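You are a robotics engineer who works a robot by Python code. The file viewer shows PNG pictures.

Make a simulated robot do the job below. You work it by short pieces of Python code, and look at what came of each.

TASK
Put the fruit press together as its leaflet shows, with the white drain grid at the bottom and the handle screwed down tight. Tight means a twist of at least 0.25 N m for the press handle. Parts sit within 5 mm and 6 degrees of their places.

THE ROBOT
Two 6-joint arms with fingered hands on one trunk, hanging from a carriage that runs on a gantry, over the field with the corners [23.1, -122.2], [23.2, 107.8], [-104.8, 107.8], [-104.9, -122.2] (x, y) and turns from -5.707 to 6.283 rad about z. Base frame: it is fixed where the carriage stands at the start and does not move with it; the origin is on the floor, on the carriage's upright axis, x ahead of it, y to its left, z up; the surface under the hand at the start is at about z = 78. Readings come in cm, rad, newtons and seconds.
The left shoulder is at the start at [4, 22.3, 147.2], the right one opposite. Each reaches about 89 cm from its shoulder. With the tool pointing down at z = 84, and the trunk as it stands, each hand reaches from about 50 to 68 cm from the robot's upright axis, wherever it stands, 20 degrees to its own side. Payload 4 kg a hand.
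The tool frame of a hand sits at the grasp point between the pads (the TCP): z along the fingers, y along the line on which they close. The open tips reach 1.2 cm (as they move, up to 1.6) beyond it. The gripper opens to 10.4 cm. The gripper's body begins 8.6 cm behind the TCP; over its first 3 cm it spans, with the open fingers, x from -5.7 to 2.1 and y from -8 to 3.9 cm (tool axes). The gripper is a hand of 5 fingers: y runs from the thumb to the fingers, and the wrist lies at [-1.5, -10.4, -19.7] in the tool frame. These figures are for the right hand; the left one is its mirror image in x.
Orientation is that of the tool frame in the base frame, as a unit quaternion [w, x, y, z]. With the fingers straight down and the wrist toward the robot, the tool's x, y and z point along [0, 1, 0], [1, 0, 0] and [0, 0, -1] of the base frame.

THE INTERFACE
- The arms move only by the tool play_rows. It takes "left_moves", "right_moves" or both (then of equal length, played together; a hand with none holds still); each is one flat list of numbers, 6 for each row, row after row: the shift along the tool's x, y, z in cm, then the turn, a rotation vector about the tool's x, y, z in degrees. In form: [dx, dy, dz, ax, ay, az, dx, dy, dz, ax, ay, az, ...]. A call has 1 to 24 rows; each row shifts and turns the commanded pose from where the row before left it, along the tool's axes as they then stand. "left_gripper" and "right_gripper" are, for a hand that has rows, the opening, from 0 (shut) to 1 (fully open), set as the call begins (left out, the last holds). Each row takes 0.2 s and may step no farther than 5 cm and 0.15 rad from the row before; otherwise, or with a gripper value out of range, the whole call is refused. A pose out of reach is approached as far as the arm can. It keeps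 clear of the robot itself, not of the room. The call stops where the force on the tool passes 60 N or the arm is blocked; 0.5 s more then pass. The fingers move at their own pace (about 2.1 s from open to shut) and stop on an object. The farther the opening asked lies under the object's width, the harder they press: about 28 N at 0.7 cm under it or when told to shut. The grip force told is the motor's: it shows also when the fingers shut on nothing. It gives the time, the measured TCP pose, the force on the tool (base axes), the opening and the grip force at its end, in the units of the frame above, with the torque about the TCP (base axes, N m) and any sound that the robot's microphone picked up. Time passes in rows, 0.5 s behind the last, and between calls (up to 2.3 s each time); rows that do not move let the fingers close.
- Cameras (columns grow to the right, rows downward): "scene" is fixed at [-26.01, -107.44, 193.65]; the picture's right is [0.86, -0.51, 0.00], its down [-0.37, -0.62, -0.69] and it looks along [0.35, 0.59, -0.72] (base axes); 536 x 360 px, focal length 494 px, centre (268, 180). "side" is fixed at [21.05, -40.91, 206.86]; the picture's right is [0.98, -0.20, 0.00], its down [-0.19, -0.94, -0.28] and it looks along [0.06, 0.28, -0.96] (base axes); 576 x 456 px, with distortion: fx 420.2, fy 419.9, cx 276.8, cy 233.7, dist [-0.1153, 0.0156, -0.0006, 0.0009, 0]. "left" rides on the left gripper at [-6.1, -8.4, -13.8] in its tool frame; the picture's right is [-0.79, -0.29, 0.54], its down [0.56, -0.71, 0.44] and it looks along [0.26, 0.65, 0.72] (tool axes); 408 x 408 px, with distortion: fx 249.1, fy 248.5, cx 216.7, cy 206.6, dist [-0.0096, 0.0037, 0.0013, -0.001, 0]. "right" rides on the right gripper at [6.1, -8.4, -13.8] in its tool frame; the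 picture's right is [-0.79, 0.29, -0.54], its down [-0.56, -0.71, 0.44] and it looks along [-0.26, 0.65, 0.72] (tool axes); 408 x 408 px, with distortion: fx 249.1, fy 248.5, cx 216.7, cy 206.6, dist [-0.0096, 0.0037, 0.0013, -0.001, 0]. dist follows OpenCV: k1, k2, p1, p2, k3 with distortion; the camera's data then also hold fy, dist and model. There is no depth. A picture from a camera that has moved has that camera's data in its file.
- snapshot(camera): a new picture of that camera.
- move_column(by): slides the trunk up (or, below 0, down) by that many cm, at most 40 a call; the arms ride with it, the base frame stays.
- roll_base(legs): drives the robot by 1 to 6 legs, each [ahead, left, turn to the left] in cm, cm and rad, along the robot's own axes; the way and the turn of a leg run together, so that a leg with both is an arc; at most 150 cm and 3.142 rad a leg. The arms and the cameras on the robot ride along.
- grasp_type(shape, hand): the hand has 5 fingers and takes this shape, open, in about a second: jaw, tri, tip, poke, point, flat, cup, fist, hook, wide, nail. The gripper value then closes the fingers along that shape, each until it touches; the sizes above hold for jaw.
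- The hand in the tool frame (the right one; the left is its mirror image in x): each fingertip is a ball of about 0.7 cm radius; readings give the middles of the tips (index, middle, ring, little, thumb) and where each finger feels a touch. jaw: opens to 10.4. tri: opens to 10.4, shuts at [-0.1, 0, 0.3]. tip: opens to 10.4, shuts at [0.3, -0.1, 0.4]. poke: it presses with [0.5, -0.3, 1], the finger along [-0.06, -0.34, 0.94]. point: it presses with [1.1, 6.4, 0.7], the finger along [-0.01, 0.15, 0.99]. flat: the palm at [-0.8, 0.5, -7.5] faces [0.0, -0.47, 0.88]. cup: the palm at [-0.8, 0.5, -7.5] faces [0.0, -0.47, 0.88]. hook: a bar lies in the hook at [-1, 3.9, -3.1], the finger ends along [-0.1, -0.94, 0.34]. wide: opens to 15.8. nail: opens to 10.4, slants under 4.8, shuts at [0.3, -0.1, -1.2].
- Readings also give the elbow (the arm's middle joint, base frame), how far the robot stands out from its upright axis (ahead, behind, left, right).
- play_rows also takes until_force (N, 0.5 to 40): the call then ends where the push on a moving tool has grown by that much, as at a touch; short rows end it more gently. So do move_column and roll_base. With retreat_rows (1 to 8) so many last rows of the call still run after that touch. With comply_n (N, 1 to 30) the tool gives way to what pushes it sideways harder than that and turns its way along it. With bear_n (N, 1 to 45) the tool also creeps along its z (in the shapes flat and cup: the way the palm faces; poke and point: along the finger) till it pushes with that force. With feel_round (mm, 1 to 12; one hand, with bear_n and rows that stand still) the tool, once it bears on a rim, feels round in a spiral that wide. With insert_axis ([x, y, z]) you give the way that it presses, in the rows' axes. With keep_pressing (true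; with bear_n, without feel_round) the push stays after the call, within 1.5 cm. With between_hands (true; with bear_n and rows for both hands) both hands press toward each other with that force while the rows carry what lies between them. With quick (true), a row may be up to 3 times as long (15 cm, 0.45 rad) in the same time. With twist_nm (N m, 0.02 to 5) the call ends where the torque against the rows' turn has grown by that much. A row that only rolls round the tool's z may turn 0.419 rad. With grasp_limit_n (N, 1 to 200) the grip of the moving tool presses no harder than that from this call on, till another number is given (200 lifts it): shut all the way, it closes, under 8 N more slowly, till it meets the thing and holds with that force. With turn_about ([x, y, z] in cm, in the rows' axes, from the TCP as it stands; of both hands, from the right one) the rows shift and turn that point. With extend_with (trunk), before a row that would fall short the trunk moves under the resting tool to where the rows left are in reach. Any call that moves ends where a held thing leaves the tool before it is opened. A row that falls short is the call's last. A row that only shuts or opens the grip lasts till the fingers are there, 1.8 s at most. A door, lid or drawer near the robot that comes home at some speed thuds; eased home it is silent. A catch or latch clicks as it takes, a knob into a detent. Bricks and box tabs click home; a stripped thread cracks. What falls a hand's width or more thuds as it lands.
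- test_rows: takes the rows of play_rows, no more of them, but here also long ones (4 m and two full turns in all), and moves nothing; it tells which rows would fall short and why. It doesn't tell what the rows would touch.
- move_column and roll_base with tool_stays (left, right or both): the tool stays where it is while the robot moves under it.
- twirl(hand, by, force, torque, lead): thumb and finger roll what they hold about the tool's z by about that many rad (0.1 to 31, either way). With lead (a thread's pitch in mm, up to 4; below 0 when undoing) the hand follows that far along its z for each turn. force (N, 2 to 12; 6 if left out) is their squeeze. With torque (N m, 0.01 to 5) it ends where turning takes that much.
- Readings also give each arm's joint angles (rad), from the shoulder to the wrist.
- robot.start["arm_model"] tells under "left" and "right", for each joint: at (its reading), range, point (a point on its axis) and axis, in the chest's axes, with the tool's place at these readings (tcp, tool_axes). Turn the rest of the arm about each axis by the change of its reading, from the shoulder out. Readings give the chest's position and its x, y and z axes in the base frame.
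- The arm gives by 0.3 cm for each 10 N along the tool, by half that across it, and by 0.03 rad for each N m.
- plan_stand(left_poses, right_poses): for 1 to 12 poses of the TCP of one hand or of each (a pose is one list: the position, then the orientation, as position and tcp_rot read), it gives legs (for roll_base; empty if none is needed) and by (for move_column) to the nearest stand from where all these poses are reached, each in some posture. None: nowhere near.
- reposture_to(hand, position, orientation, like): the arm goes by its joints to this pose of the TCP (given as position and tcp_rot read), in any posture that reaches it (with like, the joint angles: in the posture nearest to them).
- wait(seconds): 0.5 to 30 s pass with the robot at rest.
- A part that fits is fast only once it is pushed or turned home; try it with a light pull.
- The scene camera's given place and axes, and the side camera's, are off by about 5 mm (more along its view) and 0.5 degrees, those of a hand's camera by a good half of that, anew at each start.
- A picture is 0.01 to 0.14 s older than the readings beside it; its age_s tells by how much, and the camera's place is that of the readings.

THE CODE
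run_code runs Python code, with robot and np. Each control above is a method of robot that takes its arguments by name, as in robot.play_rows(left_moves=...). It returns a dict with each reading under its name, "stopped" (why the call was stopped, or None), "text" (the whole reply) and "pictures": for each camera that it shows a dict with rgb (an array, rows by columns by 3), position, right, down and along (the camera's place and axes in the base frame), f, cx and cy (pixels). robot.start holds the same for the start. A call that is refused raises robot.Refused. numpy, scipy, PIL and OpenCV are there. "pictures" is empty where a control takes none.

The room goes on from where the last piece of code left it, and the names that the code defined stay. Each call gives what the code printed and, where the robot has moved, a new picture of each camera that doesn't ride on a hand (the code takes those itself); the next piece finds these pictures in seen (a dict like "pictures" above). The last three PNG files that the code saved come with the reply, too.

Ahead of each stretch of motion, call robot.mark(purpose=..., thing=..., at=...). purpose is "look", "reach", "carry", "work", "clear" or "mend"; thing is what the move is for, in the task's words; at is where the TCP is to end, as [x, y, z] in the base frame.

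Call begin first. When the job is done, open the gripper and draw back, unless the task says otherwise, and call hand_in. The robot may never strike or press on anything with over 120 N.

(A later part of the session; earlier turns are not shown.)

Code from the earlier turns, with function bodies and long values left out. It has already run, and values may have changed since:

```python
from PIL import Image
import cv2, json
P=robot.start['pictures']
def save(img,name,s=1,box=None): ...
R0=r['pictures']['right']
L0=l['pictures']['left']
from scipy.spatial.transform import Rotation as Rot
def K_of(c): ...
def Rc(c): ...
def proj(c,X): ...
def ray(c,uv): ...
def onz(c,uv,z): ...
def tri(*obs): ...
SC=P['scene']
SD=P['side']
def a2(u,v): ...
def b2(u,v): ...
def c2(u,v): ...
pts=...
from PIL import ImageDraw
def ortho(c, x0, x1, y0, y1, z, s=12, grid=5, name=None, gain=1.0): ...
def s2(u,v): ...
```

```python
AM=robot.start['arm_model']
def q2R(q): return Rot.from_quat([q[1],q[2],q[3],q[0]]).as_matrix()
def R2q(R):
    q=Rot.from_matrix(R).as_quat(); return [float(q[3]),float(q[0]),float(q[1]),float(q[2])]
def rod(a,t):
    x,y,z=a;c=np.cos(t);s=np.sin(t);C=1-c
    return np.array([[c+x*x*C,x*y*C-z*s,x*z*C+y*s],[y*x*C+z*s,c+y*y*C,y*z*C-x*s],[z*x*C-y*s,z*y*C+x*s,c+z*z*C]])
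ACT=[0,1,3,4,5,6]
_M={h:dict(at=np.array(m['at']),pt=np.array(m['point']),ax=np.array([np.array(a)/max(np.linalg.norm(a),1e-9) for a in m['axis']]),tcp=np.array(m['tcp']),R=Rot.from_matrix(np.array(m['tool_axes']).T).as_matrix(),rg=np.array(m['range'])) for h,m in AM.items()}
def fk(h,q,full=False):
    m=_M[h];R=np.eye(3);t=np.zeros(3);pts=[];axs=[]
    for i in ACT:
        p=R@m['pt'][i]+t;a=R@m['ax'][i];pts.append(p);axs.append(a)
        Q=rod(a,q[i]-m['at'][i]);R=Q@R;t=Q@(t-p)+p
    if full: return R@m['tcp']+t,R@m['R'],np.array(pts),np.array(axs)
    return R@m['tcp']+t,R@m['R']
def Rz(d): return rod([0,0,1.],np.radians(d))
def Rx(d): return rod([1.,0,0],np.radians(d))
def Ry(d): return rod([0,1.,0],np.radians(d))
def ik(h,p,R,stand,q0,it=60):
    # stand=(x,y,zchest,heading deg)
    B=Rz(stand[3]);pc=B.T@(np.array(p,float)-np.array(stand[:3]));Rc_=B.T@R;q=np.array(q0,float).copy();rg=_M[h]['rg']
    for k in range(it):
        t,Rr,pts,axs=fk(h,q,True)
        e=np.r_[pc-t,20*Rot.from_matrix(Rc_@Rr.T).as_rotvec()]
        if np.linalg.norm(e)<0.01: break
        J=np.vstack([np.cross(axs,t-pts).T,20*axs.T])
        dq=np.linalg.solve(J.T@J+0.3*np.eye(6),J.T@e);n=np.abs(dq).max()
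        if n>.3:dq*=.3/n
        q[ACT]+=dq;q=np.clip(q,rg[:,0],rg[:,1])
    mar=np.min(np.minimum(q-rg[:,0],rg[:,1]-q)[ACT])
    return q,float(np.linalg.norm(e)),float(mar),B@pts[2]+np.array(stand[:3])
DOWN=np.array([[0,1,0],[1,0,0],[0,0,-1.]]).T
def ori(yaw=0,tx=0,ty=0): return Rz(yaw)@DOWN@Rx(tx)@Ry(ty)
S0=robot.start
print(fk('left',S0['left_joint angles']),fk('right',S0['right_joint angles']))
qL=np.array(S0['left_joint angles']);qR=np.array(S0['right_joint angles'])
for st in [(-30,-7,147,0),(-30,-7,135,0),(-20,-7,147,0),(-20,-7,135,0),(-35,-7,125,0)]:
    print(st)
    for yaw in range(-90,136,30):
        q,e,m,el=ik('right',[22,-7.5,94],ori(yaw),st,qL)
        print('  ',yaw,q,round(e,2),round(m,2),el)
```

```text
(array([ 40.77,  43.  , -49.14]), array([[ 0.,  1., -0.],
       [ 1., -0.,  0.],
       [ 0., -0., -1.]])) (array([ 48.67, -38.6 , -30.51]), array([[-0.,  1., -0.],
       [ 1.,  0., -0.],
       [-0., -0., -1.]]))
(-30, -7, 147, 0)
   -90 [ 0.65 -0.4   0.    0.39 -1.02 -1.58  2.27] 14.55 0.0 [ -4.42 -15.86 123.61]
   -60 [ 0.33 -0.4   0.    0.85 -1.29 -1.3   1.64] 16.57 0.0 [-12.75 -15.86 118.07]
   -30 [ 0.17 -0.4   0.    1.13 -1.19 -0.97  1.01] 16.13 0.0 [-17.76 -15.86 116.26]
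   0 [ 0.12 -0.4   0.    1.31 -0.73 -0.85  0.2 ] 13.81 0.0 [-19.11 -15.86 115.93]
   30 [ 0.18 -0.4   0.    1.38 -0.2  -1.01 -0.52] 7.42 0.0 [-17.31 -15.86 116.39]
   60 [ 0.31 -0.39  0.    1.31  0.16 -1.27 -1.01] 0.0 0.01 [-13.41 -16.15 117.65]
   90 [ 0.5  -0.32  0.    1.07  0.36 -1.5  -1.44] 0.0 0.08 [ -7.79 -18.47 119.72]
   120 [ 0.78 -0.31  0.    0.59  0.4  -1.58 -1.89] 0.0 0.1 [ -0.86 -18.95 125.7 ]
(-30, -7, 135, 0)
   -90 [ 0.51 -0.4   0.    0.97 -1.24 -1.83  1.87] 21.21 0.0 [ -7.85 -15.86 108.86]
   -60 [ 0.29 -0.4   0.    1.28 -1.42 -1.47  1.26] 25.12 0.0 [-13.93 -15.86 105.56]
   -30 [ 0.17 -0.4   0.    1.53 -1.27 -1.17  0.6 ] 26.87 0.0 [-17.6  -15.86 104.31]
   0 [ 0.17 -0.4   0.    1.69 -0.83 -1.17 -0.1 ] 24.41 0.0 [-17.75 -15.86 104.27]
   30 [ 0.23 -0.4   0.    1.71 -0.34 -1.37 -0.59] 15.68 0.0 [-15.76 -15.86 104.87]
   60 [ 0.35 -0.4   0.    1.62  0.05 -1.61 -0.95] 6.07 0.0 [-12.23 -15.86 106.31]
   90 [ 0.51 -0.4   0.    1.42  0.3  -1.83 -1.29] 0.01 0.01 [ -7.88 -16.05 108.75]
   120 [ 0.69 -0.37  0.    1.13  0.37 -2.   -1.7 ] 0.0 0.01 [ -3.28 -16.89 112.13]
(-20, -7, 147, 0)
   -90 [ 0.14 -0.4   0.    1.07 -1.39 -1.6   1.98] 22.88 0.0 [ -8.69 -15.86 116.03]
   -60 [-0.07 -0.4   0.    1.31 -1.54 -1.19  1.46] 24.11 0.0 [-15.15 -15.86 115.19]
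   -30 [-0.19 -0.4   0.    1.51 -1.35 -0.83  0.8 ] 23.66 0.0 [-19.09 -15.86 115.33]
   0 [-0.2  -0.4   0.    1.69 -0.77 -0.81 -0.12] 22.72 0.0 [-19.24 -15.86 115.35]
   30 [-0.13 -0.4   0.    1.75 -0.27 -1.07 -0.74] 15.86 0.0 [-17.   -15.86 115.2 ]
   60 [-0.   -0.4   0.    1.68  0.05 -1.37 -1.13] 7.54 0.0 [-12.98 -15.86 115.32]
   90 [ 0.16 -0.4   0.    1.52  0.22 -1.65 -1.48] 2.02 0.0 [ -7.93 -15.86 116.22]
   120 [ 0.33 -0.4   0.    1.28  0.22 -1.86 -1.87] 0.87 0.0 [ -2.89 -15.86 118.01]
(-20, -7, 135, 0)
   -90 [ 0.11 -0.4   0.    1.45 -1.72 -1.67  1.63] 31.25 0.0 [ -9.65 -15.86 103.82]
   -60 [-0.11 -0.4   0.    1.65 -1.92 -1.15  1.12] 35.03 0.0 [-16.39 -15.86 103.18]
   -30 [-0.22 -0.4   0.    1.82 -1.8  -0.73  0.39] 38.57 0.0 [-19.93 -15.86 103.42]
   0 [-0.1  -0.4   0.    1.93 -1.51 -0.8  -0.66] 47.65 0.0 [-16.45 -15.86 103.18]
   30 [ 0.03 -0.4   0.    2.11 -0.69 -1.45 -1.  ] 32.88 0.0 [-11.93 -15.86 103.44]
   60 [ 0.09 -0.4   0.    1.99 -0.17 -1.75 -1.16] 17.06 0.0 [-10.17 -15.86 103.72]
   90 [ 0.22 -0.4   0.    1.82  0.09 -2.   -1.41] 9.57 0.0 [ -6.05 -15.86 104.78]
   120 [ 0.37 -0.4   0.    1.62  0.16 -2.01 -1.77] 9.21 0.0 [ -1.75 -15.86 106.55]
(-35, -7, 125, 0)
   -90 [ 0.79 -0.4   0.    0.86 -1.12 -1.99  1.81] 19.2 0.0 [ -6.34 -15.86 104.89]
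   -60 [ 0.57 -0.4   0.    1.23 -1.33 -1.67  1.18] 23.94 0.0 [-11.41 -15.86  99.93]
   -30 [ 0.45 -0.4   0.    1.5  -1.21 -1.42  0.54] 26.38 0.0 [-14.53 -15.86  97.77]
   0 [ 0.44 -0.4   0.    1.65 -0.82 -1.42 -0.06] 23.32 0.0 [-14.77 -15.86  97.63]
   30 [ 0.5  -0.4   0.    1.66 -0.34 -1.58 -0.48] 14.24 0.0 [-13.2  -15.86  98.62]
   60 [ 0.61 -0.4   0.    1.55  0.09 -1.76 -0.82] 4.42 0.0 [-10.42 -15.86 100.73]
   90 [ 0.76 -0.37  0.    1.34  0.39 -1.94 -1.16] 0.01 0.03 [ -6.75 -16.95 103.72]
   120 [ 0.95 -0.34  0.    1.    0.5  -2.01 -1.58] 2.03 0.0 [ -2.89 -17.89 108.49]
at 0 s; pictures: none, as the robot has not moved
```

```python
def ikm(h,p,R,st,seeds=None):
    best=None
    for s in (seeds or [qL,[0.3,0.3,0,1.3,0,-1,0],[0.3,0.8,0,1.5,1,-1,-1.5],[0.3,0.5,0,1.3,-1,-1,1.8]]):
        r=ik(h,p,R,st,s)
        if best is None or (r[1]<0.05,r[2]-r[1])>(best[1]<0.05,best[2]-best[1]): best=r
    return best
for dz in (67,55,45):
  for dx,dy in [(45,-30),(50,-25),(55,-25),(50,-35),(55,-35),(45,-40),(60,-25)]:
    s=''
    for yaw in range(-120,151,15):
        q,e,m,el=ikm('right',[dx,dy,147-dz],ori(yaw),(0,0,147,0))
        s+=('%4.1f'%m if e<0.05 else '   .')
    print(dz,dx,dy,s)
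print('         ',''.join('%4d'%y for y in range(-120,151,15)))
```

```text
67 45 -30  0.2 0.3 0.3 0.3 0.3 0.3 0.4 0.4 0.5 0.5 0.6 0.6 0.6 0.6 0.5   .   .   .   .
67 50 -25    .   . 0.2 0.2 0.2 0.3 0.3 0.3 0.4 0.4 0.5 0.5 0.5 0.4   .   .   .   .   .
67 55 -25    .   .   .   . 0.2 0.3 0.3 0.3 0.4 0.4 0.5 0.5   .   .   .   .   .   .   .
67 50 -35    .   . 0.3 0.4 0.4 0.4 0.5 0.5 0.6 0.6 0.7 0.7   .   .   .   .   .   .   .
67 55 -35    .   .   .   . 0.2 0.4 0.5 0.5 0.5 0.6 0.4   .   .   .   .   .   .   .   .
67 45 -40  0.0 0.4 0.4 0.5 0.5 0.5 0.6 0.6 0.7 0.7 0.8 0.8 0.6   .   .   .   .   .   .
67 60 -25    .   .   .   .   .   .   .   . 0.2   .   .   .   .   .   .   .   .   .   .
55 45 -30  0.2 0.2 0.2 0.2 0.3 0.3 0.3 0.4 0.5 0.6 0.7 0.7 0.7 0.5 0.5 0.3 0.1 0.0   .
55 50 -25  0.2 0.2 0.2 0.2 0.2 0.2 0.2 0.3 0.3 0.4 0.5 0.5 0.6 0.5 0.5 0.4 0.2 0.2   .
55 55 -25  0.0 0.2 0.2 0.2 0.2 0.2 0.2 0.3 0.4 0.4 0.5 0.5 0.6 0.6 0.5   .   .   .   .
55 50 -35  0.3 0.3 0.3 0.4 0.4 0.4 0.5 0.5 0.6 0.7 0.7 0.8 0.7 0.6 0.5 0.3   .   .   .
55 55 -35  0.2 0.4 0.4 0.4 0.4 0.4 0.5 0.5 0.6 0.6 0.7 0.7 0.7 0.6   .   .   .   .   .
55 45 -40  0.3 0.4 0.5 0.5 0.5 0.6 0.6 0.7 0.8 0.9 0.9 0.9 0.7 0.6 0.5 0.4 0.1 0.1 0.1
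55 60 -25    .   . 0.2 0.2 0.2 0.2 0.3 0.3 0.4 0.4 0.5 0.5 0.5 0.3   .   .   .   .   .
45 45 -30    . 0.1 0.2 0.2 0.2 0.2 0.3 0.4 0.5 0.5 0.5 0.6 0.5 0.4 0.3 0.1   .   .   .
45 50 -25  0.0 0.1 0.1 0.1 0.1 0.1 0.2 0.2 0.3 0.4 0.5 0.5 0.4 0.3 0.1 0.2   .   .   .
45 55 -25  0.1 0.2 0.1 0.1 0.1 0.2 0.2 0.3 0.3 0.4 0.5 0.5 0.4 0.3 0.2 0.2 0.0 0.0   .
45 50 -35  0.0 0.2 0.3 0.3 0.4 0.4 0.5 0.6 0.7 0.7 0.7 0.6 0.5 0.3 0.3 0.2   .   .   .
45 55 -35  0.1 0.2 0.3 0.4 0.4 0.4 0.5 0.6 0.6 0.7 0.7 0.6 0.5 0.3 0.3 0.3 0.1   .   .
45 45 -40    . 0.1 0.3 0.4 0.5 0.6 0.6 0.6 0.6 0.6 0.6 0.7 0.6 0.4 0.3 0.1   .   .   .
45 60 -25  0.2 0.2 0.2 0.2 0.2 0.2 0.2 0.3 0.3 0.4 0.5 0.5 0.5 0.4 0.3 0.3   .   .   .
          -120-105 -90 -75 -60 -45 -30 -15   0  15  30  45  60  75  90 105 120 135 150
at 0 s; pictures: none, as the robot has not moved
```

```python
from matplotlib.path import Path as MPath
```

```text
Traceback (most recent call last):
  File "code7", line 2, in <module>
    from matplotlib.path import Path as MPath
ModuleNotFoundError: No module named 'matplotlib'
at 0 s; pictures: none, as the robot has not moved
```

```python
import pickle
LAST={'r':S0}; LOG=[]; PICS={}
def upd(r):
    if 'right_position' in r: LAST['r']=r; LOG.append({k:v for k,v in r.items() if k!='pictures'})
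    return r
def pose(h):
    r=LAST['r']; return np.array(r[h+'_position'],float),q2R(r[h+'_tcp_rot'])
def stand():
    r=LAST['r']; a=r['chest axes'][0]; return (*[float(x) for x in r['chest position']],float(np.degrees(np.arctan2(a[1],a[0]))))
def joints(h): return np.array(LAST['r'][h+'_joint angles'],float)
def show(h,r=None):
    r=r or LAST['r']; p=np.array(r[h+'_position']);R=q2R(r[h+'_tcp_rot'])
    print(h,'t',r['time_s'],'p',p,'z',R[:,2],'yaw %.1f'%np.degrees(np.arctan2(R[1,1],R[0,1])),'F',r[h+'_contact_force'],'T',r[h+'_torque'],'w',r[h+'_width'],'g',r[h+'_gripper_force'],'stop',r['stopped'])
    for ln in r['text'].split('\n'):
        if any(k in ln for k in ('touch','sound','heard','feel','felt','short')): print('   ',ln)
CAMT={'right':(np.array([6.1,-8.4,-13.8]),np.array([[-0.79,0.29,-0.54],[-0.56,-0.71,0.44],[-0.26,0.65,0.72]])),
      'left':(np.array([-6.1,-8.4,-13.8]),np.array([[-0.79,-0.29,0.54],[0.56,-0.71,0.44],[0.26,0.65,0.72]]))}
def vcam(h,p,R):
    c=dict(R0);t,A=CAMT[h];c['position']=np.array(p)+R@t;c['right'],c['down'],c['along']=[R@a for a in A];c.pop('rgb');return c
HM=np.zeros((408,408),np.uint8)
cv2.fillPoly(HM,[(np.array([(545,470),(720,360),(800,340),(1020,405),(1020,900),(940,840),(855,690),(700,830),(620,840),(560,900),(440,930),(420,870),(465,790),(545,750),(570,680),(600,650),(650,560),(600,540)])/2.5).astype(np.int32)],1)
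def visible(c,X,h='right',m=6):
    uv=proj(c,X);ok=(uv>m).all(1)&(uv<408-m).all(1)&(((np.atleast_2d(X)-c['position'])@c['along'])>2)
    u=np.clip(uv.astype(int),0,407)
    uu=u[:,0] if h=='right' else np.clip(433-u[:,0],0,407)
    return ok&(HM[u[:,1],uu]==0),uv
def leaf(a,b): # a 0..1 left to right, b 0..1 bottom to top
    return np.array([42.7+13.9*b,-20.4-41.6*a,77.8+27.5*b])
G=np.array([leaf(a,b) for a in np.linspace(.51,.97,7) for b in np.linspace(.04,.86,8)])
nrm=np.array([-0.893,0,0.451])
HP=np.array([[1.1,5.8,.3],[-5.5,5.5,-1.8],[0,-6,.2],[2.4,7.4,-3],[-6,7.4,-4],[6.1,-8.4,-13.8],[-3,5,-9]])
rng=np.random.default_rng(0);res=[]
for i in range(30000):
    p=np.array([rng.uniform(22,42),rng.uniform(-55,-30),rng.uniform(88,108)]);y,tx,ty=rng.uniform(-60,20),rng.uniform(-20,30),rng.uniform(-30,30)
    R=ori(y,tx,ty);H=p+HP@R.T
    if ((H-leaf(0,0))@nrm).min()<5: continue
    c=vcam('right',p,R);ok,uv=visible(c,G)
    if ok.mean()<.97: continue
    U=uv.reshape(7,8,2);sc=min(np.linalg.norm(np.diff(U,axis=0),axis=2).mean()/3.19,np.linalg.norm(np.diff(U,axis=1),axis=2).mean()/3.61)
    res.append((sc,p,y,tx,ty))
res.sort(key=lambda x:-x[0])
for sc,p,y,tx,ty in res[:14]:
    print(round(sc,1),p,round(y),round(tx),round(ty),ikm('right',p,ori(y,tx,ty),(-25,17,142,0))[:3])
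```

```text
10.4 [ 41.35 -50.41  95.7 ] -49 -18 9 (array([ 0.8 ,  0.46,  0.  ,  0.33, -0.07, -0.29,  0.7 ]), 4.106039849157608, 0.3)
10.1 [ 36.77 -54.79  92.52] -33 -15 21 (array([ 0.64,  0.67,  0.  ,  0.57,  1.23, -0.41, -0.37]), 6.276354090549853, 0.530783357497264)
9.8 [ 37.5  -50.06  95.51] -45 -11 5 (array([ 0.79,  0.51,  0.  ,  0.39,  0.03, -0.46,  0.54]), 0.5324002230244668, 0.35716372740471924)
9.6 [ 37.55 -50.19  93.35] -47 -16 25 (array([ 0.72,  0.58,  0.  ,  0.41,  0.94, -0.26, -0.04]), 1.2828292489574824, 0.37889402431059527)
9.6 [ 35.68 -53.57  94.49] -36 -19 14 (array([ 0.67,  0.64,  0.  ,  0.5 ,  0.95, -0.32, -0.23]), 1.4943028736755046, 0.46144964316601955)
9.5 [ 37.28 -54.68  95.91] -31 -12 13 (array([ 0.75,  0.64,  0.  ,  0.48,  0.85, -0.54, -0.21]), 4.816142215411821, 0.45003357160009455)
9.4 [ 39.73 -48.98  95.97] -48 -5 8 (array([ 1.05,  0.48,  0.  ,  0.03,  0.08, -0.43,  0.45]), 2.8240076011077826, 0.0)
9.4 [ 34.9  -50.92  94.28] -47 -13 20 (array([ 0.63,  0.6 ,  0.  ,  0.54,  0.6 , -0.38,  0.3 ]), 0.0010800598157409721, 0.5033836748560814)
9.2 [ 41.91 -48.02  96.65] -56 -12 11 (array([ 0.85,  0.43,  0.  ,  0.33, -0.17, -0.47,  0.88]), 3.2260526672514604, 0.3)
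9.2 [ 39.48 -49.44  96.31] -49 -10 16 (array([ 0.83,  0.52,  0.  ,  0.36,  0.24, -0.43,  0.51]), 1.3386151162806876, 0.32594965189271763)
9.2 [ 41.93 -48.55  98.3 ] -55 -3 -15 (array([ 0.96,  0.36,  0.  ,  0.33, -0.34, -0.88,  0.66]), 7.623121477317927, 0.3)
9.1 [ 33.9  -50.99  94.69] -44 -17 16 (array([ 0.5 ,  0.61,  0.  ,  0.7 ,  0.44, -0.36,  0.44]), 0.0007870754314810873, 0.6699307717208726)
9.1 [ 35.76 -50.23  95.8 ] -41 -18 10 (array([ 0.56,  0.57,  0.  ,  0.67,  0.23, -0.38,  0.49]), 0.00021319550969779594, 0.6319239494357671)
9.0 [ 33.  -52.9  93.1] -32 -2 28 (array([ 0.92,  0.71,  0.  ,  0.12,  1.31, -0.79, -0.59]), 7.612254492305624, 0.08872467387259553)
at 0 s; pictures: none, as the robot has not moved
```

```python
from scipy.spatial.transform import Slerp
def dense(p0,R0_,wps,rad=3.0):
    # wps: list of (p,R); returns fine samples with rounded corners
    Ps=[np.array(p0,float)]+[np.array(w[0],float) for w in wps];Rs=[R0_]+[w[1] for w in wps]
    out=[]
    for i in range(len(Ps)-1):
        rv=Rot.from_matrix(Rs[i].T@Rs[i+1]).as_rotvec();L=max(np.linalg.norm(Ps[i+1]-Ps[i]),np.linalg.norm(rv)*28);n=max(1,int(np.ceil(L/0.1)))
        for k in range(n): out.append((Ps[i]+(Ps[i+1]-Ps[i])*k/n,Rs[i]@Rot.from_rotvec(rv*k/n).as_matrix()))
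    out.append((Ps[-1],Rs[-1]))
    Pp=np.array([o[0] for o in out]);RR=np.array([o[1] for o in out]);N=len(out);w=int(rad/0.1)
    if w>0 and len(wps)>1:
        P2=Pp.copy();R2=RR.copy()
        for i in range(N):
            k=min(w,i,N-1-i);P2[i]=Pp[i-k:i+k+1].mean(0);U,_,V=np.linalg.svd(RR[i-k:i+k+1].mean(0));R2[i]=U@V
        Pp,RR=P2,R2
    return Pp,RR
def plan(h,wps,step=3.8,ang=0.125,rad=3.0,start=None,ease=True,n=None):
    p0,R0_=start or pose(h);Pp,RR=dense(p0,R0_,wps,rad)
    ds=np.maximum(np.linalg.norm(np.diff(Pp,axis=0),axis=1)/step,np.linalg.norm(Rot.from_matrix(np.einsum('nji,njk->nik',RR[:-1],RR[1:])).as_rotvec(),axis=1)/ang)
    s=np.r_[0,np.cumsum(ds+1e-9)];T=s[-1]
    if n is None:
        n=max(1,int(np.ceil(T+(1.6 if ease and T>1.5 else 0))))
    w=np.ones(n)
    if ease and n>=4: w[0]=.55;w[-1]=.3;w[-2]=.7
    u=np.cumsum(w)/w.sum()*T;poses=[]
    for x in u:
        i=min(np.searchsorted(s,x-1e-9),len(s)-1);i=max(i,1);f=np.clip((x-s[i-1])/(s[i]-s[i-1]),0,1)
        poses.append((Pp[i-1]+(Pp[i]-Pp[i-1])*f,RR[i-1]@Rot.from_rotvec(Rot.from_matrix(RR[i-1].T@RR[i]).as_rotvec()*f).as_matrix()))
    return rows_of(p0,R0_,poses),poses
def rows_of(p,R,poses):
    rows=[]
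    for p1,R1 in poses:
        rows.append(np.r_[R.T@(p1-p),np.degrees(Rot.from_matrix(R.T@R1).as_rotvec())]);p,R=p1,R1
    return np.array(rows)
def check(h,poses,st=None,q=None,verbose=True):
    st=st or stand();q=joints(h) if q is None else q;wm=9;we=0;dj=0;m5=9
    for p,R in poses:
        q2,e,m,el=ik(h,p,R,st,q);dj=max(dj,np.abs(q2-q).max());q=q2;wm=min(wm,m);we=max(we,e);m5=min(m5,abs(q[5]))
    if verbose: print('n',len(poses),'err %.2f margin %.2f maxstep %.2f min|q5| %.2f'%(we,wm,dj,m5),'q',q)
    return we,wm,q
def fl(rows): return [round(float(x),4) for x in np.ravel(rows)]
def play(h,rows,g=None,**kw):
    rows=np.atleast_2d(rows);nc=int(np.ceil(len(rows)/24))
    for ch in np.array_split(rows,nc):
        a={h+'_moves':fl(ch)}
        if g is not None: a[h+'_gripper']=float(g)
        r=upd(robot.play_rows(**a,**kw))
        if r['stopped']: break
    show(h,r);return r
def go(h,wps,g=None,step=3.8,ang=0.125,rad=3.0,ease=True,start=None,**kw):
    rows,poses=plan(h,wps,step,ang,rad,ease=ease,start=start)
    e,m,q=check(h,poses)
    if e>0.5: raise Exception('out of reach in my model')
    return play(h,rows,g,**kw)
def snap(cam,name=None,s=2.5,box=None,gain=1):
    c=robot.snapshot(camera=cam)['pictures'][cam]
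    if cam in('left','right'): c['tp'],c['tR']=pose(cam);c['tips']=LAST['r'][cam+'_fingertips']
    if name: PICS[name]=c;save(np.clip(c['rgb']*float(gain),0,255),name+'.png',s,box)
    return c
def mark(purpose,thing,at): robot.mark(purpose=purpose,thing=thing,at=[round(float(x),1) for x in at])
PICS['R0']=R0;PICS['L0']=L0
print('card',tri((SD,a2(137,118)),(SC,c2(30,100))),tri((SD,a2(297,88)),(SC,c2(197,50))))
mark('reach','white drain grid',[23.7,-21.6,116.8])
r=upd(robot.roll_base(legs=[[-25,17,0]]));show('right');show('left');print(stand())
snap('left','l1');snap('right','r1')
```

```text
card (array([12.82, 61.79, 84.37]), [0.10971149280588065, 0.10971149280590702]) (array([24.42, 61.96, 84.3 ]), [0.17510587422145385, 0.17510587422144444])
right t 2.3 p [ 23.7  -21.29 116.62] z [ 0.  0. -1.] yaw -0.2 F [-1.0, 0.5, 0.3] T [0.03, 0.02, 0.0] w 10.37 g 0.0 stop None
left t 2.3 p [15.8  60.14 98.05] z [ 0.  0. -1.] yaw 0.0 F [-1.0, 0.0, 0.2] T [0.01, 0.05, 0.02] w 10.4 g 0.0 stop None
(-24.94, 17.3, 147.31, 0.005729577932209639)
at 2 s; pictures: scene, side, l1.png, r1.png
```

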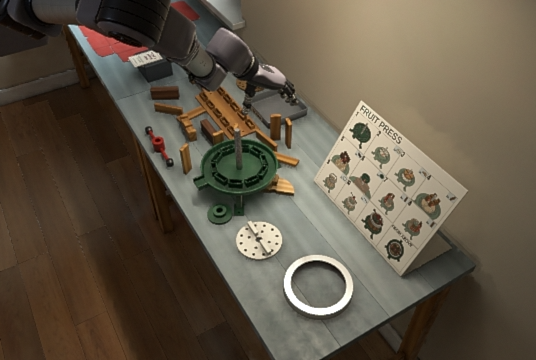

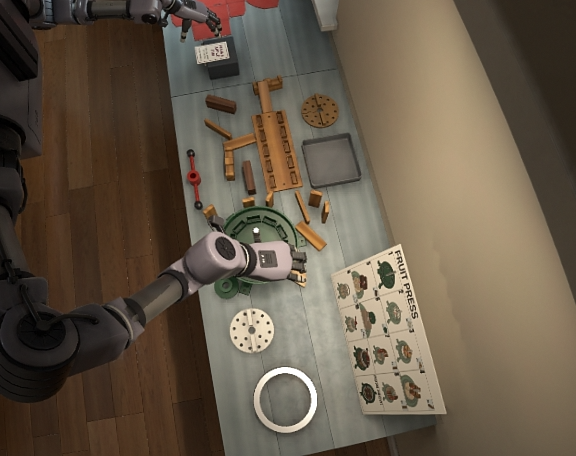

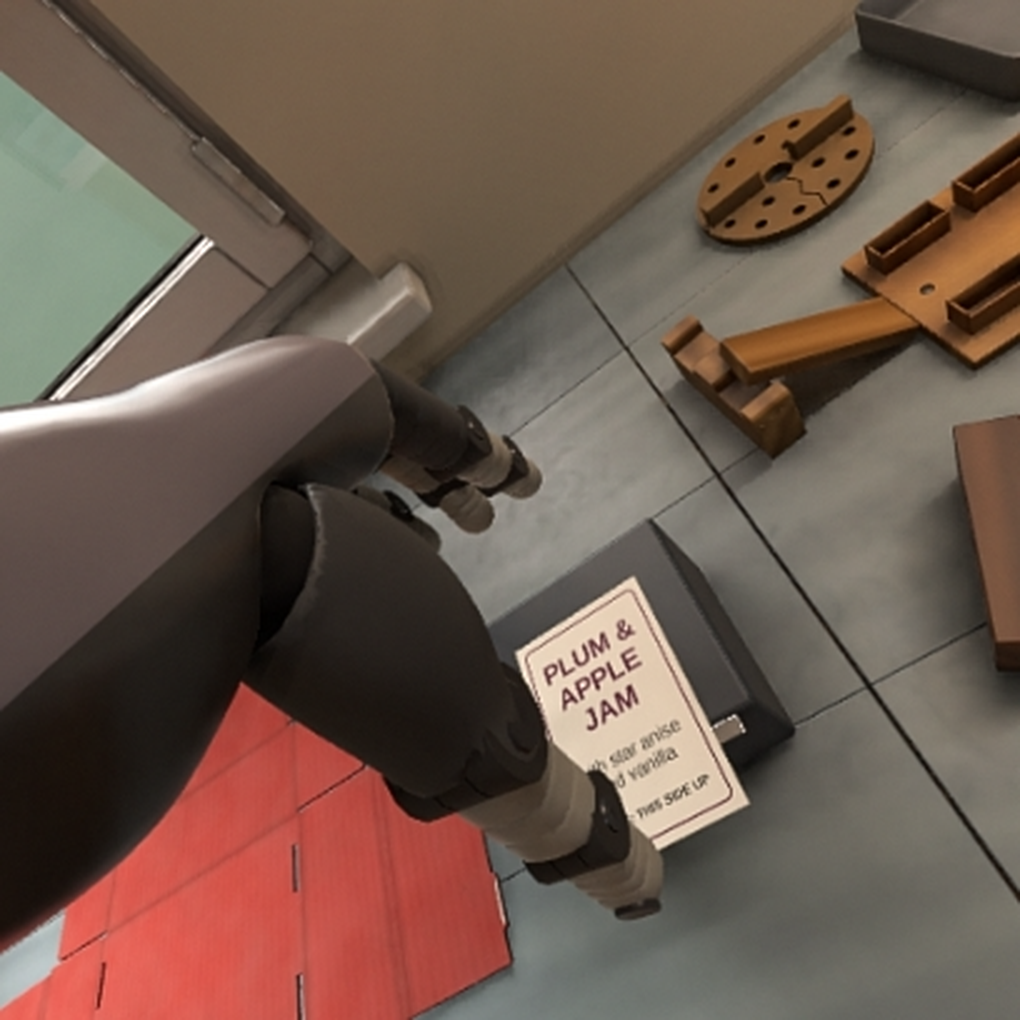

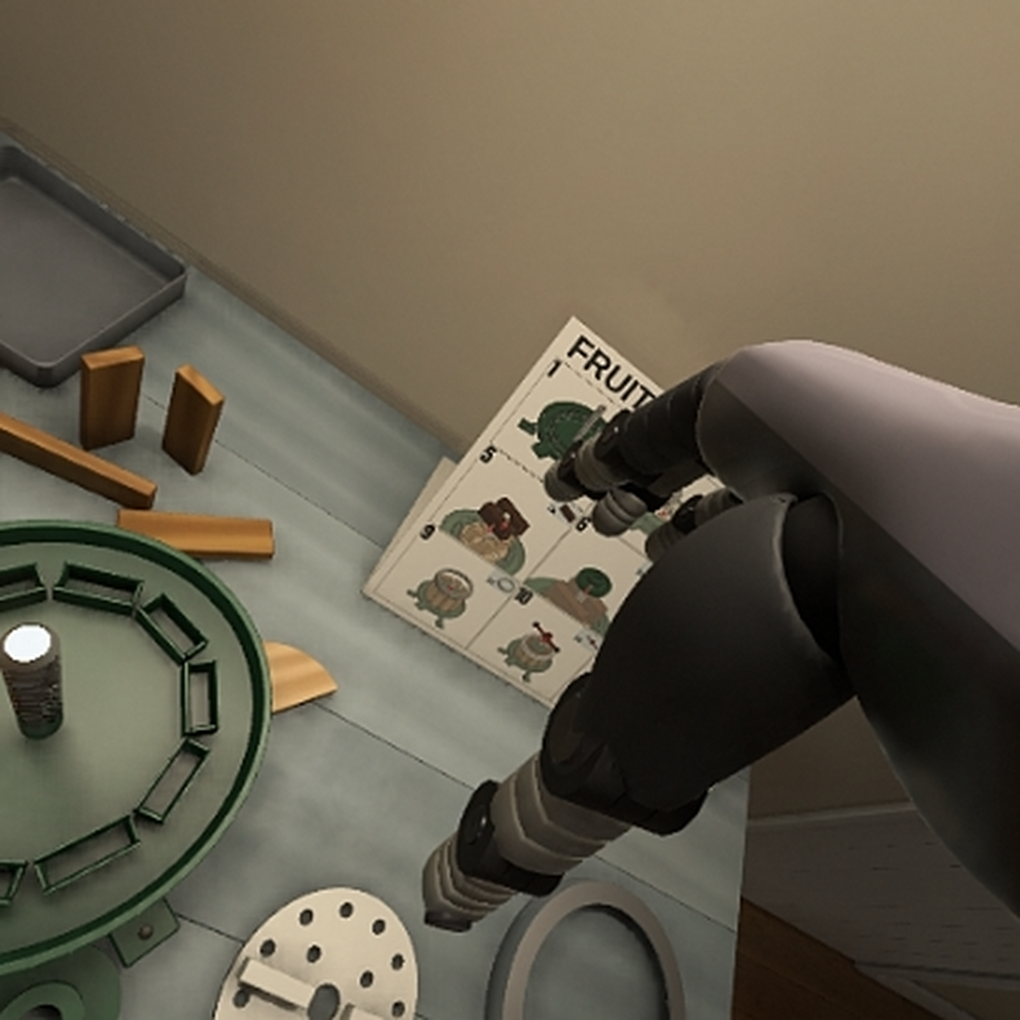

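```python
mark('look','leaflet',[34,-51,95])
r=upd(robot.move_column(by=-6,tool_stays='left'));show('right');show('left');print(stand())
r=go('right',[([34,-51,95],ori(-44,-17,16))])
c=snap('right','r2',3)
```

```text
right t 3.8 p [ 23.66 -21.29 110.7 ] z [ 0.  0. -1.] yaw -0.2 F [-0.4, 1.5, 0.0] T [-0.04, 0.01, 0.0] w 10.37 g 0.0 stop None
left t 3.8 p [15.76 60.15 98.07] z [ 0.  0. -1.] yaw 0.0 F [-0.1, 0.4, -0.7] T [-0.04, -0.02, -0.01] w 10.4 g 0.0 stop None
(-25.07, 17.33, 141.36, 0.005729577932209639)
n 11 err 30.19 margin 0.00 maxstep 0.44 min|q5| 0.30 q [-1.15  2.22  0.    0.96 -0.55 -0.42  3.  ]
Traceback (most recent call last):
  File "code10", line 4, in <module>
    r=go('right',[([34,-51,95],ori(-44,-17,16))])
  File "code9", line 54, in go
    if e>0.5: raise Exception('out of reach in my model')
              ^^^^^^^^^^^^^^^^^^^^^^^^^^^^^^^^^^^^^^^^^^^
Exception: out of reach in my model
at 4 s; pictures: scene, side
```

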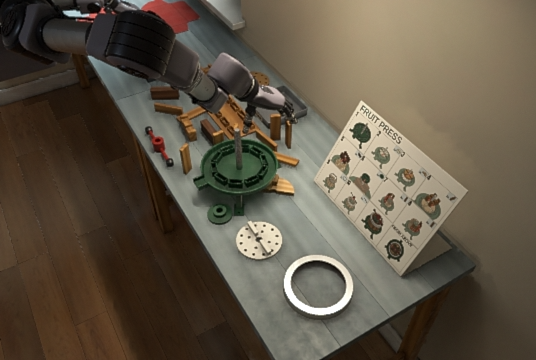

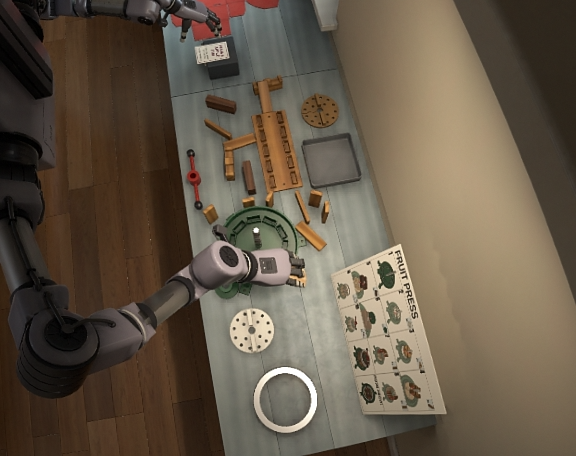

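```python
print(joints('right'),joints('left'))
rows,poses=plan('right',[([34,-51,95],ori(-44,-17,16))])
print(robot.test_rows(right_moves=fl(rows))['text'])
st=stand()
for tgt,o in [([22,-42,108],ori(-25,-8,8)),([26,-45,104],ori(-35,-12,12)),([34,-51,95],ori(-44,-17,16))]:
    q1,e,m,el=ikm('right',tgt,o,st);print(tgt,q1,e,m)
    q0=joints('right')
    for s in np.linspace(0,1,9):
        p,R,pts,_=fk('right',q0+(q1-q0)*s,True);print('   ',p+st[:3],R[:,2],pts[2]+st[:3])
```

```text
[-0.77  2.05  0.    2.1   0.31 -0.47  1.77] [-0.37  0.84  0.    2.07  0.5  -0.96  0.45]
right hand would fall short: row 5, 6, 7, 8, 9, 10, 11 (row 5: joint 6 at its end (1 is at the shoulder); short by 2.0 cm and 0.035 rad; another posture of the arm reaches the last pose; with extend_with the robot looks for a place from which the rows are in reach)
right fingertips at the last pose, as now bent (base frame): [[39.0, -54.1, 96.7], [37.8, -55.7, 96.1], [36.4, -57.3, 95.9], [33.9, -58.8, 96.8], [30.2, -47.1, 93.1]]
[22, -42, 108] [-0.66  1.59  0.    1.77  0.51 -0.37  1.46] 3.2073315415587236 0.495487523123443
    [ 23.58 -21.24 110.77] [-0.  0. -1.] [ -7.95 -35.55 150.63]
    [ 24.16 -23.6  110.71] [ 0.02  0.01 -1.  ] [ -9.3  -36.41 149.5 ]
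    [ 24.54 -25.99 110.54] [ 0.04  0.03 -1.  ] [-10.65 -37.16 148.31]
    [ 24.73 -28.37 110.26] [ 0.06  0.04 -1.  ] [-11.99 -37.81 147.04]
    [ 24.71 -30.74 109.85] [ 0.07  0.06 -1.  ] [-13.32 -38.35 145.72]
    [ 24.51 -33.06 109.3 ] [ 0.09  0.07 -0.99] [-14.62 -38.77 144.34]
    [ 24.12 -35.31 108.61] [ 0.11  0.08 -0.99] [-15.9  -39.09 142.91]
    [ 23.55 -37.48 107.76] [ 0.12  0.1  -0.99] [-17.15 -39.29 141.43]
    [ 22.81 -39.55 106.77] [ 0.14  0.11 -0.98] [-18.36 -39.38 139.91]
[26, -45, 104] [-0.08  0.97  0.    1.57  0.5  -0.71  0.9 ] 7.106546643253932e-05 0.9404752682187583
    [ 23.58 -21.24 110.77] [-0.  0. -1.] [ -7.95 -35.55 150.63]
    [ 25.78 -26.52 112.93] [ 0.1  -0.02 -0.99] [-11.45 -37.38 148.42]
    [ 26.93 -31.66 114.44] [ 0.18 -0.05 -0.98] [-14.58 -38.64 145.54]
    [ 27.21 -36.39 115.07] [ 0.23 -0.07 -0.97] [-17.19 -39.29 142.09]
    [ 26.91 -40.43 114.67] [ 0.27 -0.07 -0.96] [-19.17 -39.32 138.22]
    [ 26.35 -43.52 113.22] [ 0.29 -0.07 -0.96] [-20.43 -38.73 134.08]
    [ 25.83 -45.42 110.82] [ 0.29 -0.05 -0.95] [-20.94 -37.54 129.85]
    [ 25.64 -45.96 107.65] [ 0.29 -0.01 -0.96] [-20.68 -35.76 125.7 ]
    [ 25.99 -45.01 104.  ] [ 0.29  0.05 -0.96] [-19.69 -33.43 121.83]
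[34, -51, 95] [ 0.5   0.62  0.    0.73  0.46 -0.38  0.43] 0.0006175869580692011 0.6947955848469846
    [ 23.58 -21.24 110.77] [-0.  0. -1.] [ -7.95 -35.55 150.63]
    [ 28.86 -31.32 116.36] [ 0.2  -0.07 -0.98] [-12.81 -37.86 147.93]
    [ 30.61 -41.55 120.66] [ 0.34 -0.14 -0.93] [-16.55 -39.13 143.75]
    [ 29.8  -50.78 122.28] [ 0.41 -0.21 -0.89] [-18.74 -39.32 138.58]
    [ 27.89 -57.91 120.57] [ 0.44 -0.25 -0.86] [-19.14 -38.42 132.98]
    [ 26.44 -61.99 115.77] [ 0.45 -0.24 -0.86] [-17.7  -36.47 127.59]
    [ 26.7  -62.33 108.88] [ 0.43 -0.2  -0.88] [-14.61 -33.52 123.02]
    [ 29.28 -58.63 101.42] [ 0.42 -0.11 -0.9 ] [-10.21 -29.66 119.78]
    [ 33.99 -51.01  95.  ] [ 0.39  0.   -0.92] [ -5.04 -25.02 118.25]
at 4 s; pictures: scene, side
```

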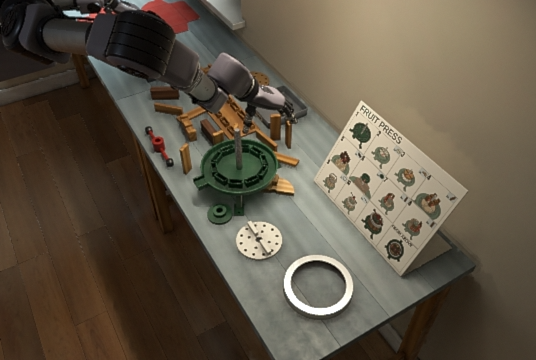

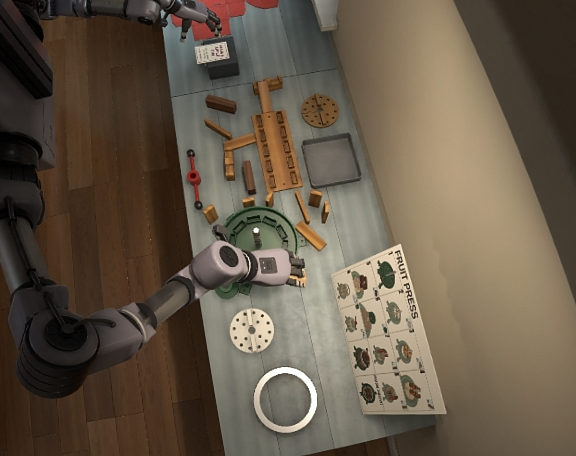

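```python
tgt,o=[26,-45,104],ori(-35,-12,12)
q1,e,m,el=ikm('right',tgt,o,stand())
r=upd(robot.reposture_to(hand='right',position=tgt,orientation=R2q(o),like=[float(x) for x in q1]));show('right');print(joints('right'),stand())
snap('right','r2')
r=go('right',[([34,-51,95],ori(-44,-17,16))])
c=snap('right','r3',3)
```

```text
right t 6.4 p [ 25.89 -44.95 103.98] z [ 0.29  0.05 -0.96] yaw -35.2 F [-0.1, 0.3, 0.3] T [-0.01, 0.06, -0.02] w 10.37 g 0.1 stop None
[-0.1   0.98  0.    1.58  0.49 -0.71  0.92] (-25.0, 17.36, 141.09, 0.005729577932209639)
n 6 err 0.01 margin 0.71 maxstep 0.20 min|q5| 0.39 q [ 0.49  0.63  0.    0.75  0.46 -0.39  0.44]
right t 8.2 p [ 33.87 -50.81  94.99] z [ 0.39  0.01 -0.92] yaw -43.5 F [-0.1, -0.6, 0.8] T [0.03, -0.01, -0.03] w 10.37 g 0.1 stop None
at 8 s; pictures: scene, side, r2.png, r3.png
```

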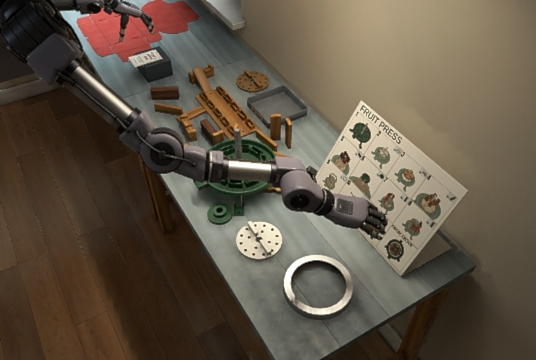

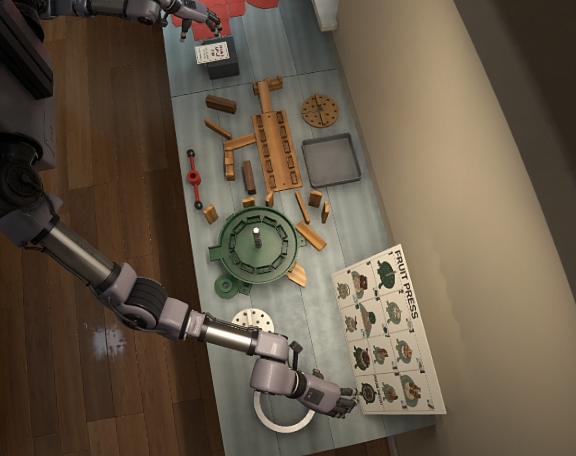

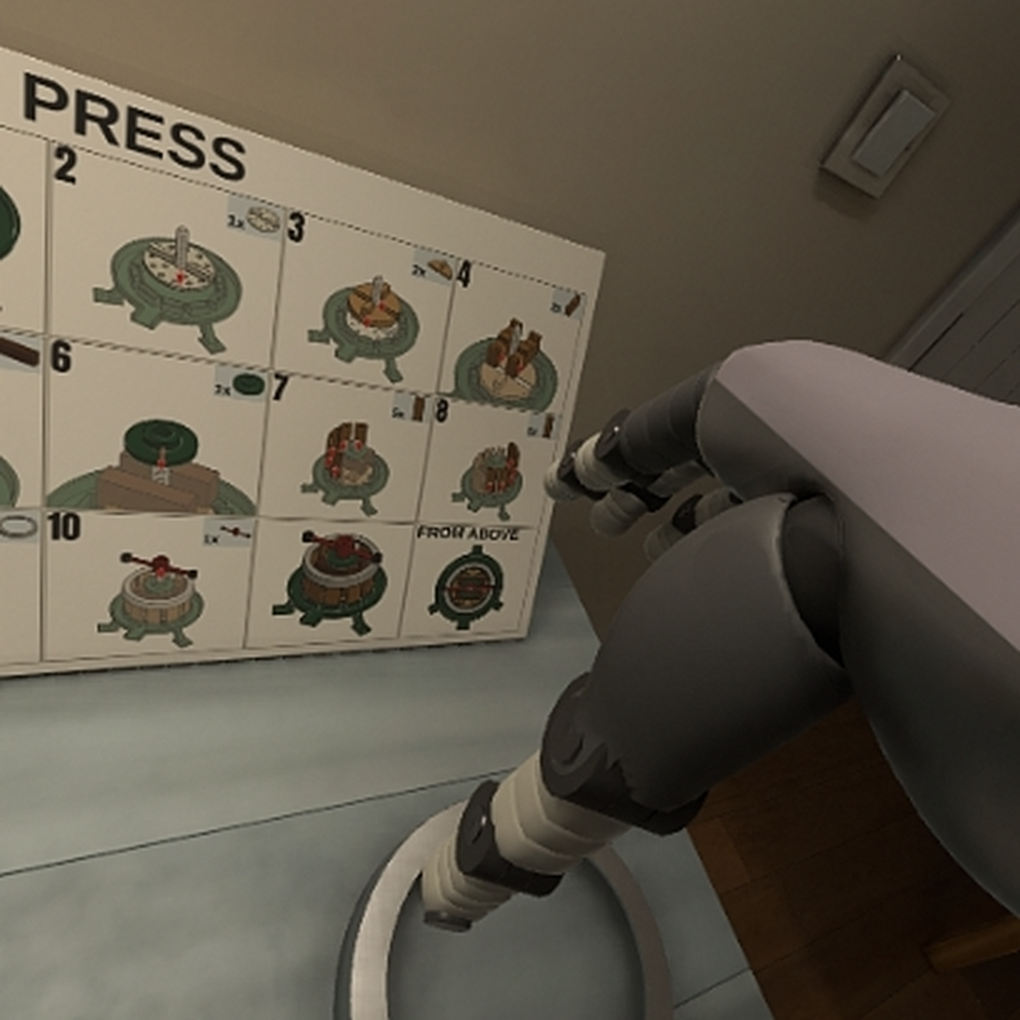

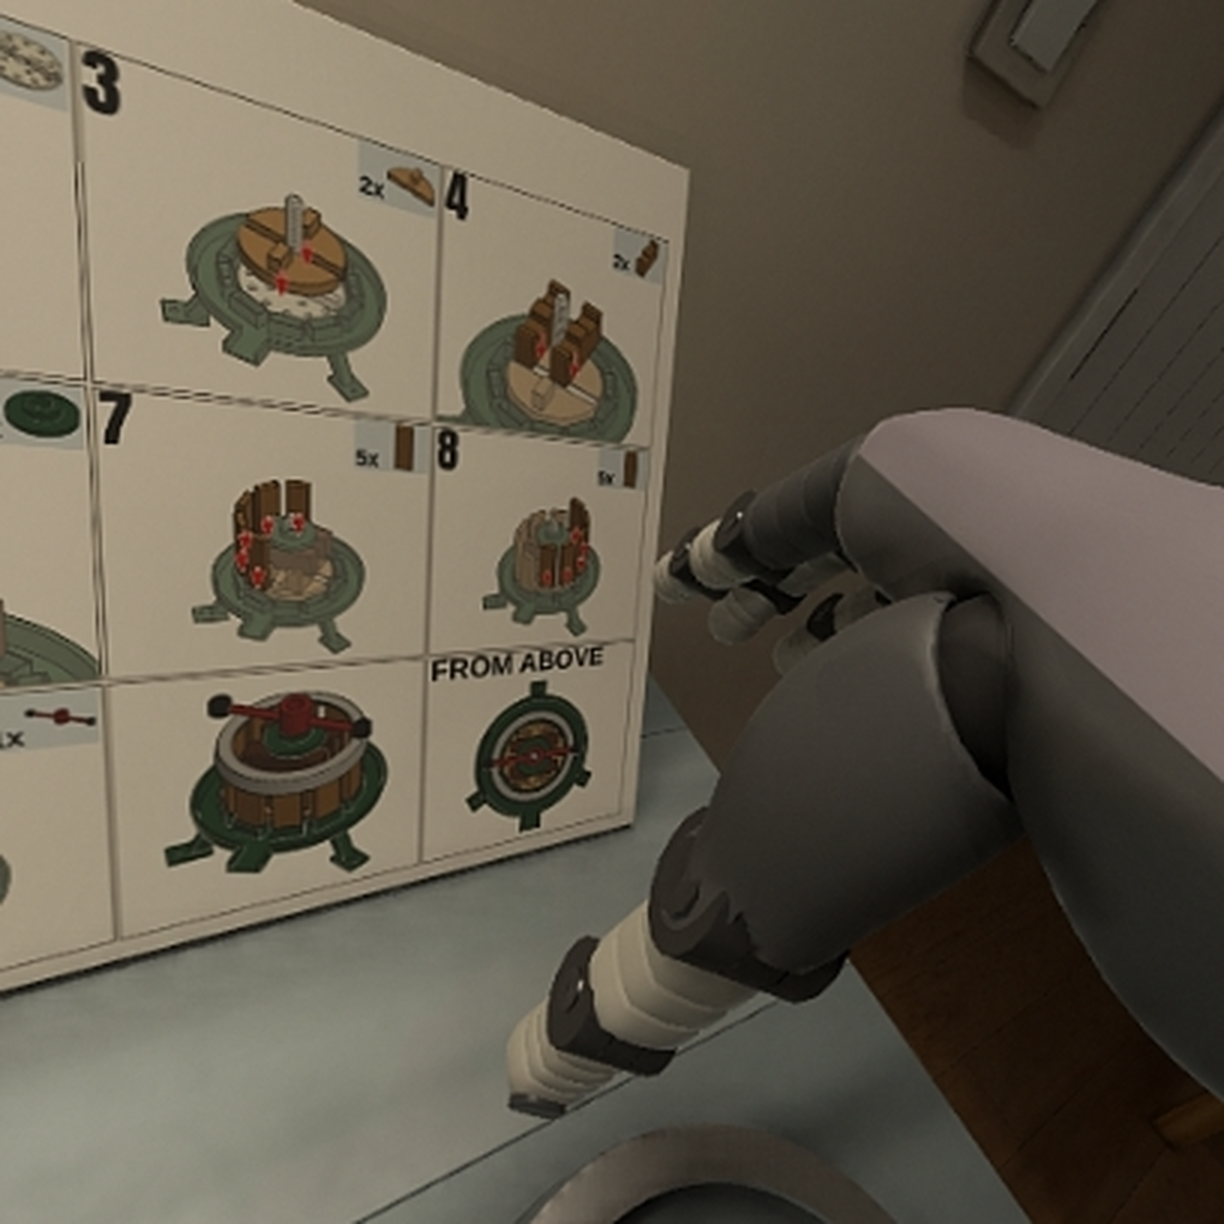

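```python
def avg(cam,n=6):
    cs=[snap(cam) for i in range(n)];c=dict(cs[0]);c['rgb']=np.mean([k['rgb'].astype(np.float32) for k in cs],0);return c
c3=avg('right');PICS['r3']=c3
def rectleaf(c,a0,a1,b0,b1,s=50,gain=1.5):
    A,B=np.meshgrid(np.linspace(a0,a1,int((a1-a0)*41.6*s)),np.linspace(b1,b0,int((b1-b0)*30.8*s)))
    X=np.c_[42.7+13.9*B.ravel(),-20.4-41.6*A.ravel(),77.8+27.5*B.ravel()];uv=proj(c,X).astype(np.float32)
    im=cv2.remap(np.ascontiguousarray(c['rgb']).astype(np.float32),uv[:,0].reshape(A.shape),uv[:,1].reshape(A.shape),cv2.INTER_LANCZOS4)
    im=im+0.8*(im-cv2.GaussianBlur(im,(0,0),s/9))
    return np.clip(255*(np.clip(im,0,255)/255*gain)**0.8,0,255)
save(rectleaf(c3,.48,1,.56,.92,65),'a.png');save(rectleaf(c3,.48,1,.0,.62,60),'b.png')
save(np.vstack([rectleaf(PICS['r2'],.24,.52,.56,.92,65)[:,:750],rectleaf(R0,.0,.28,.28,.62,65)[:,:750]]),'c.png')
```

```text
at 8 s; pictures: a.png, b.png, c.png
```

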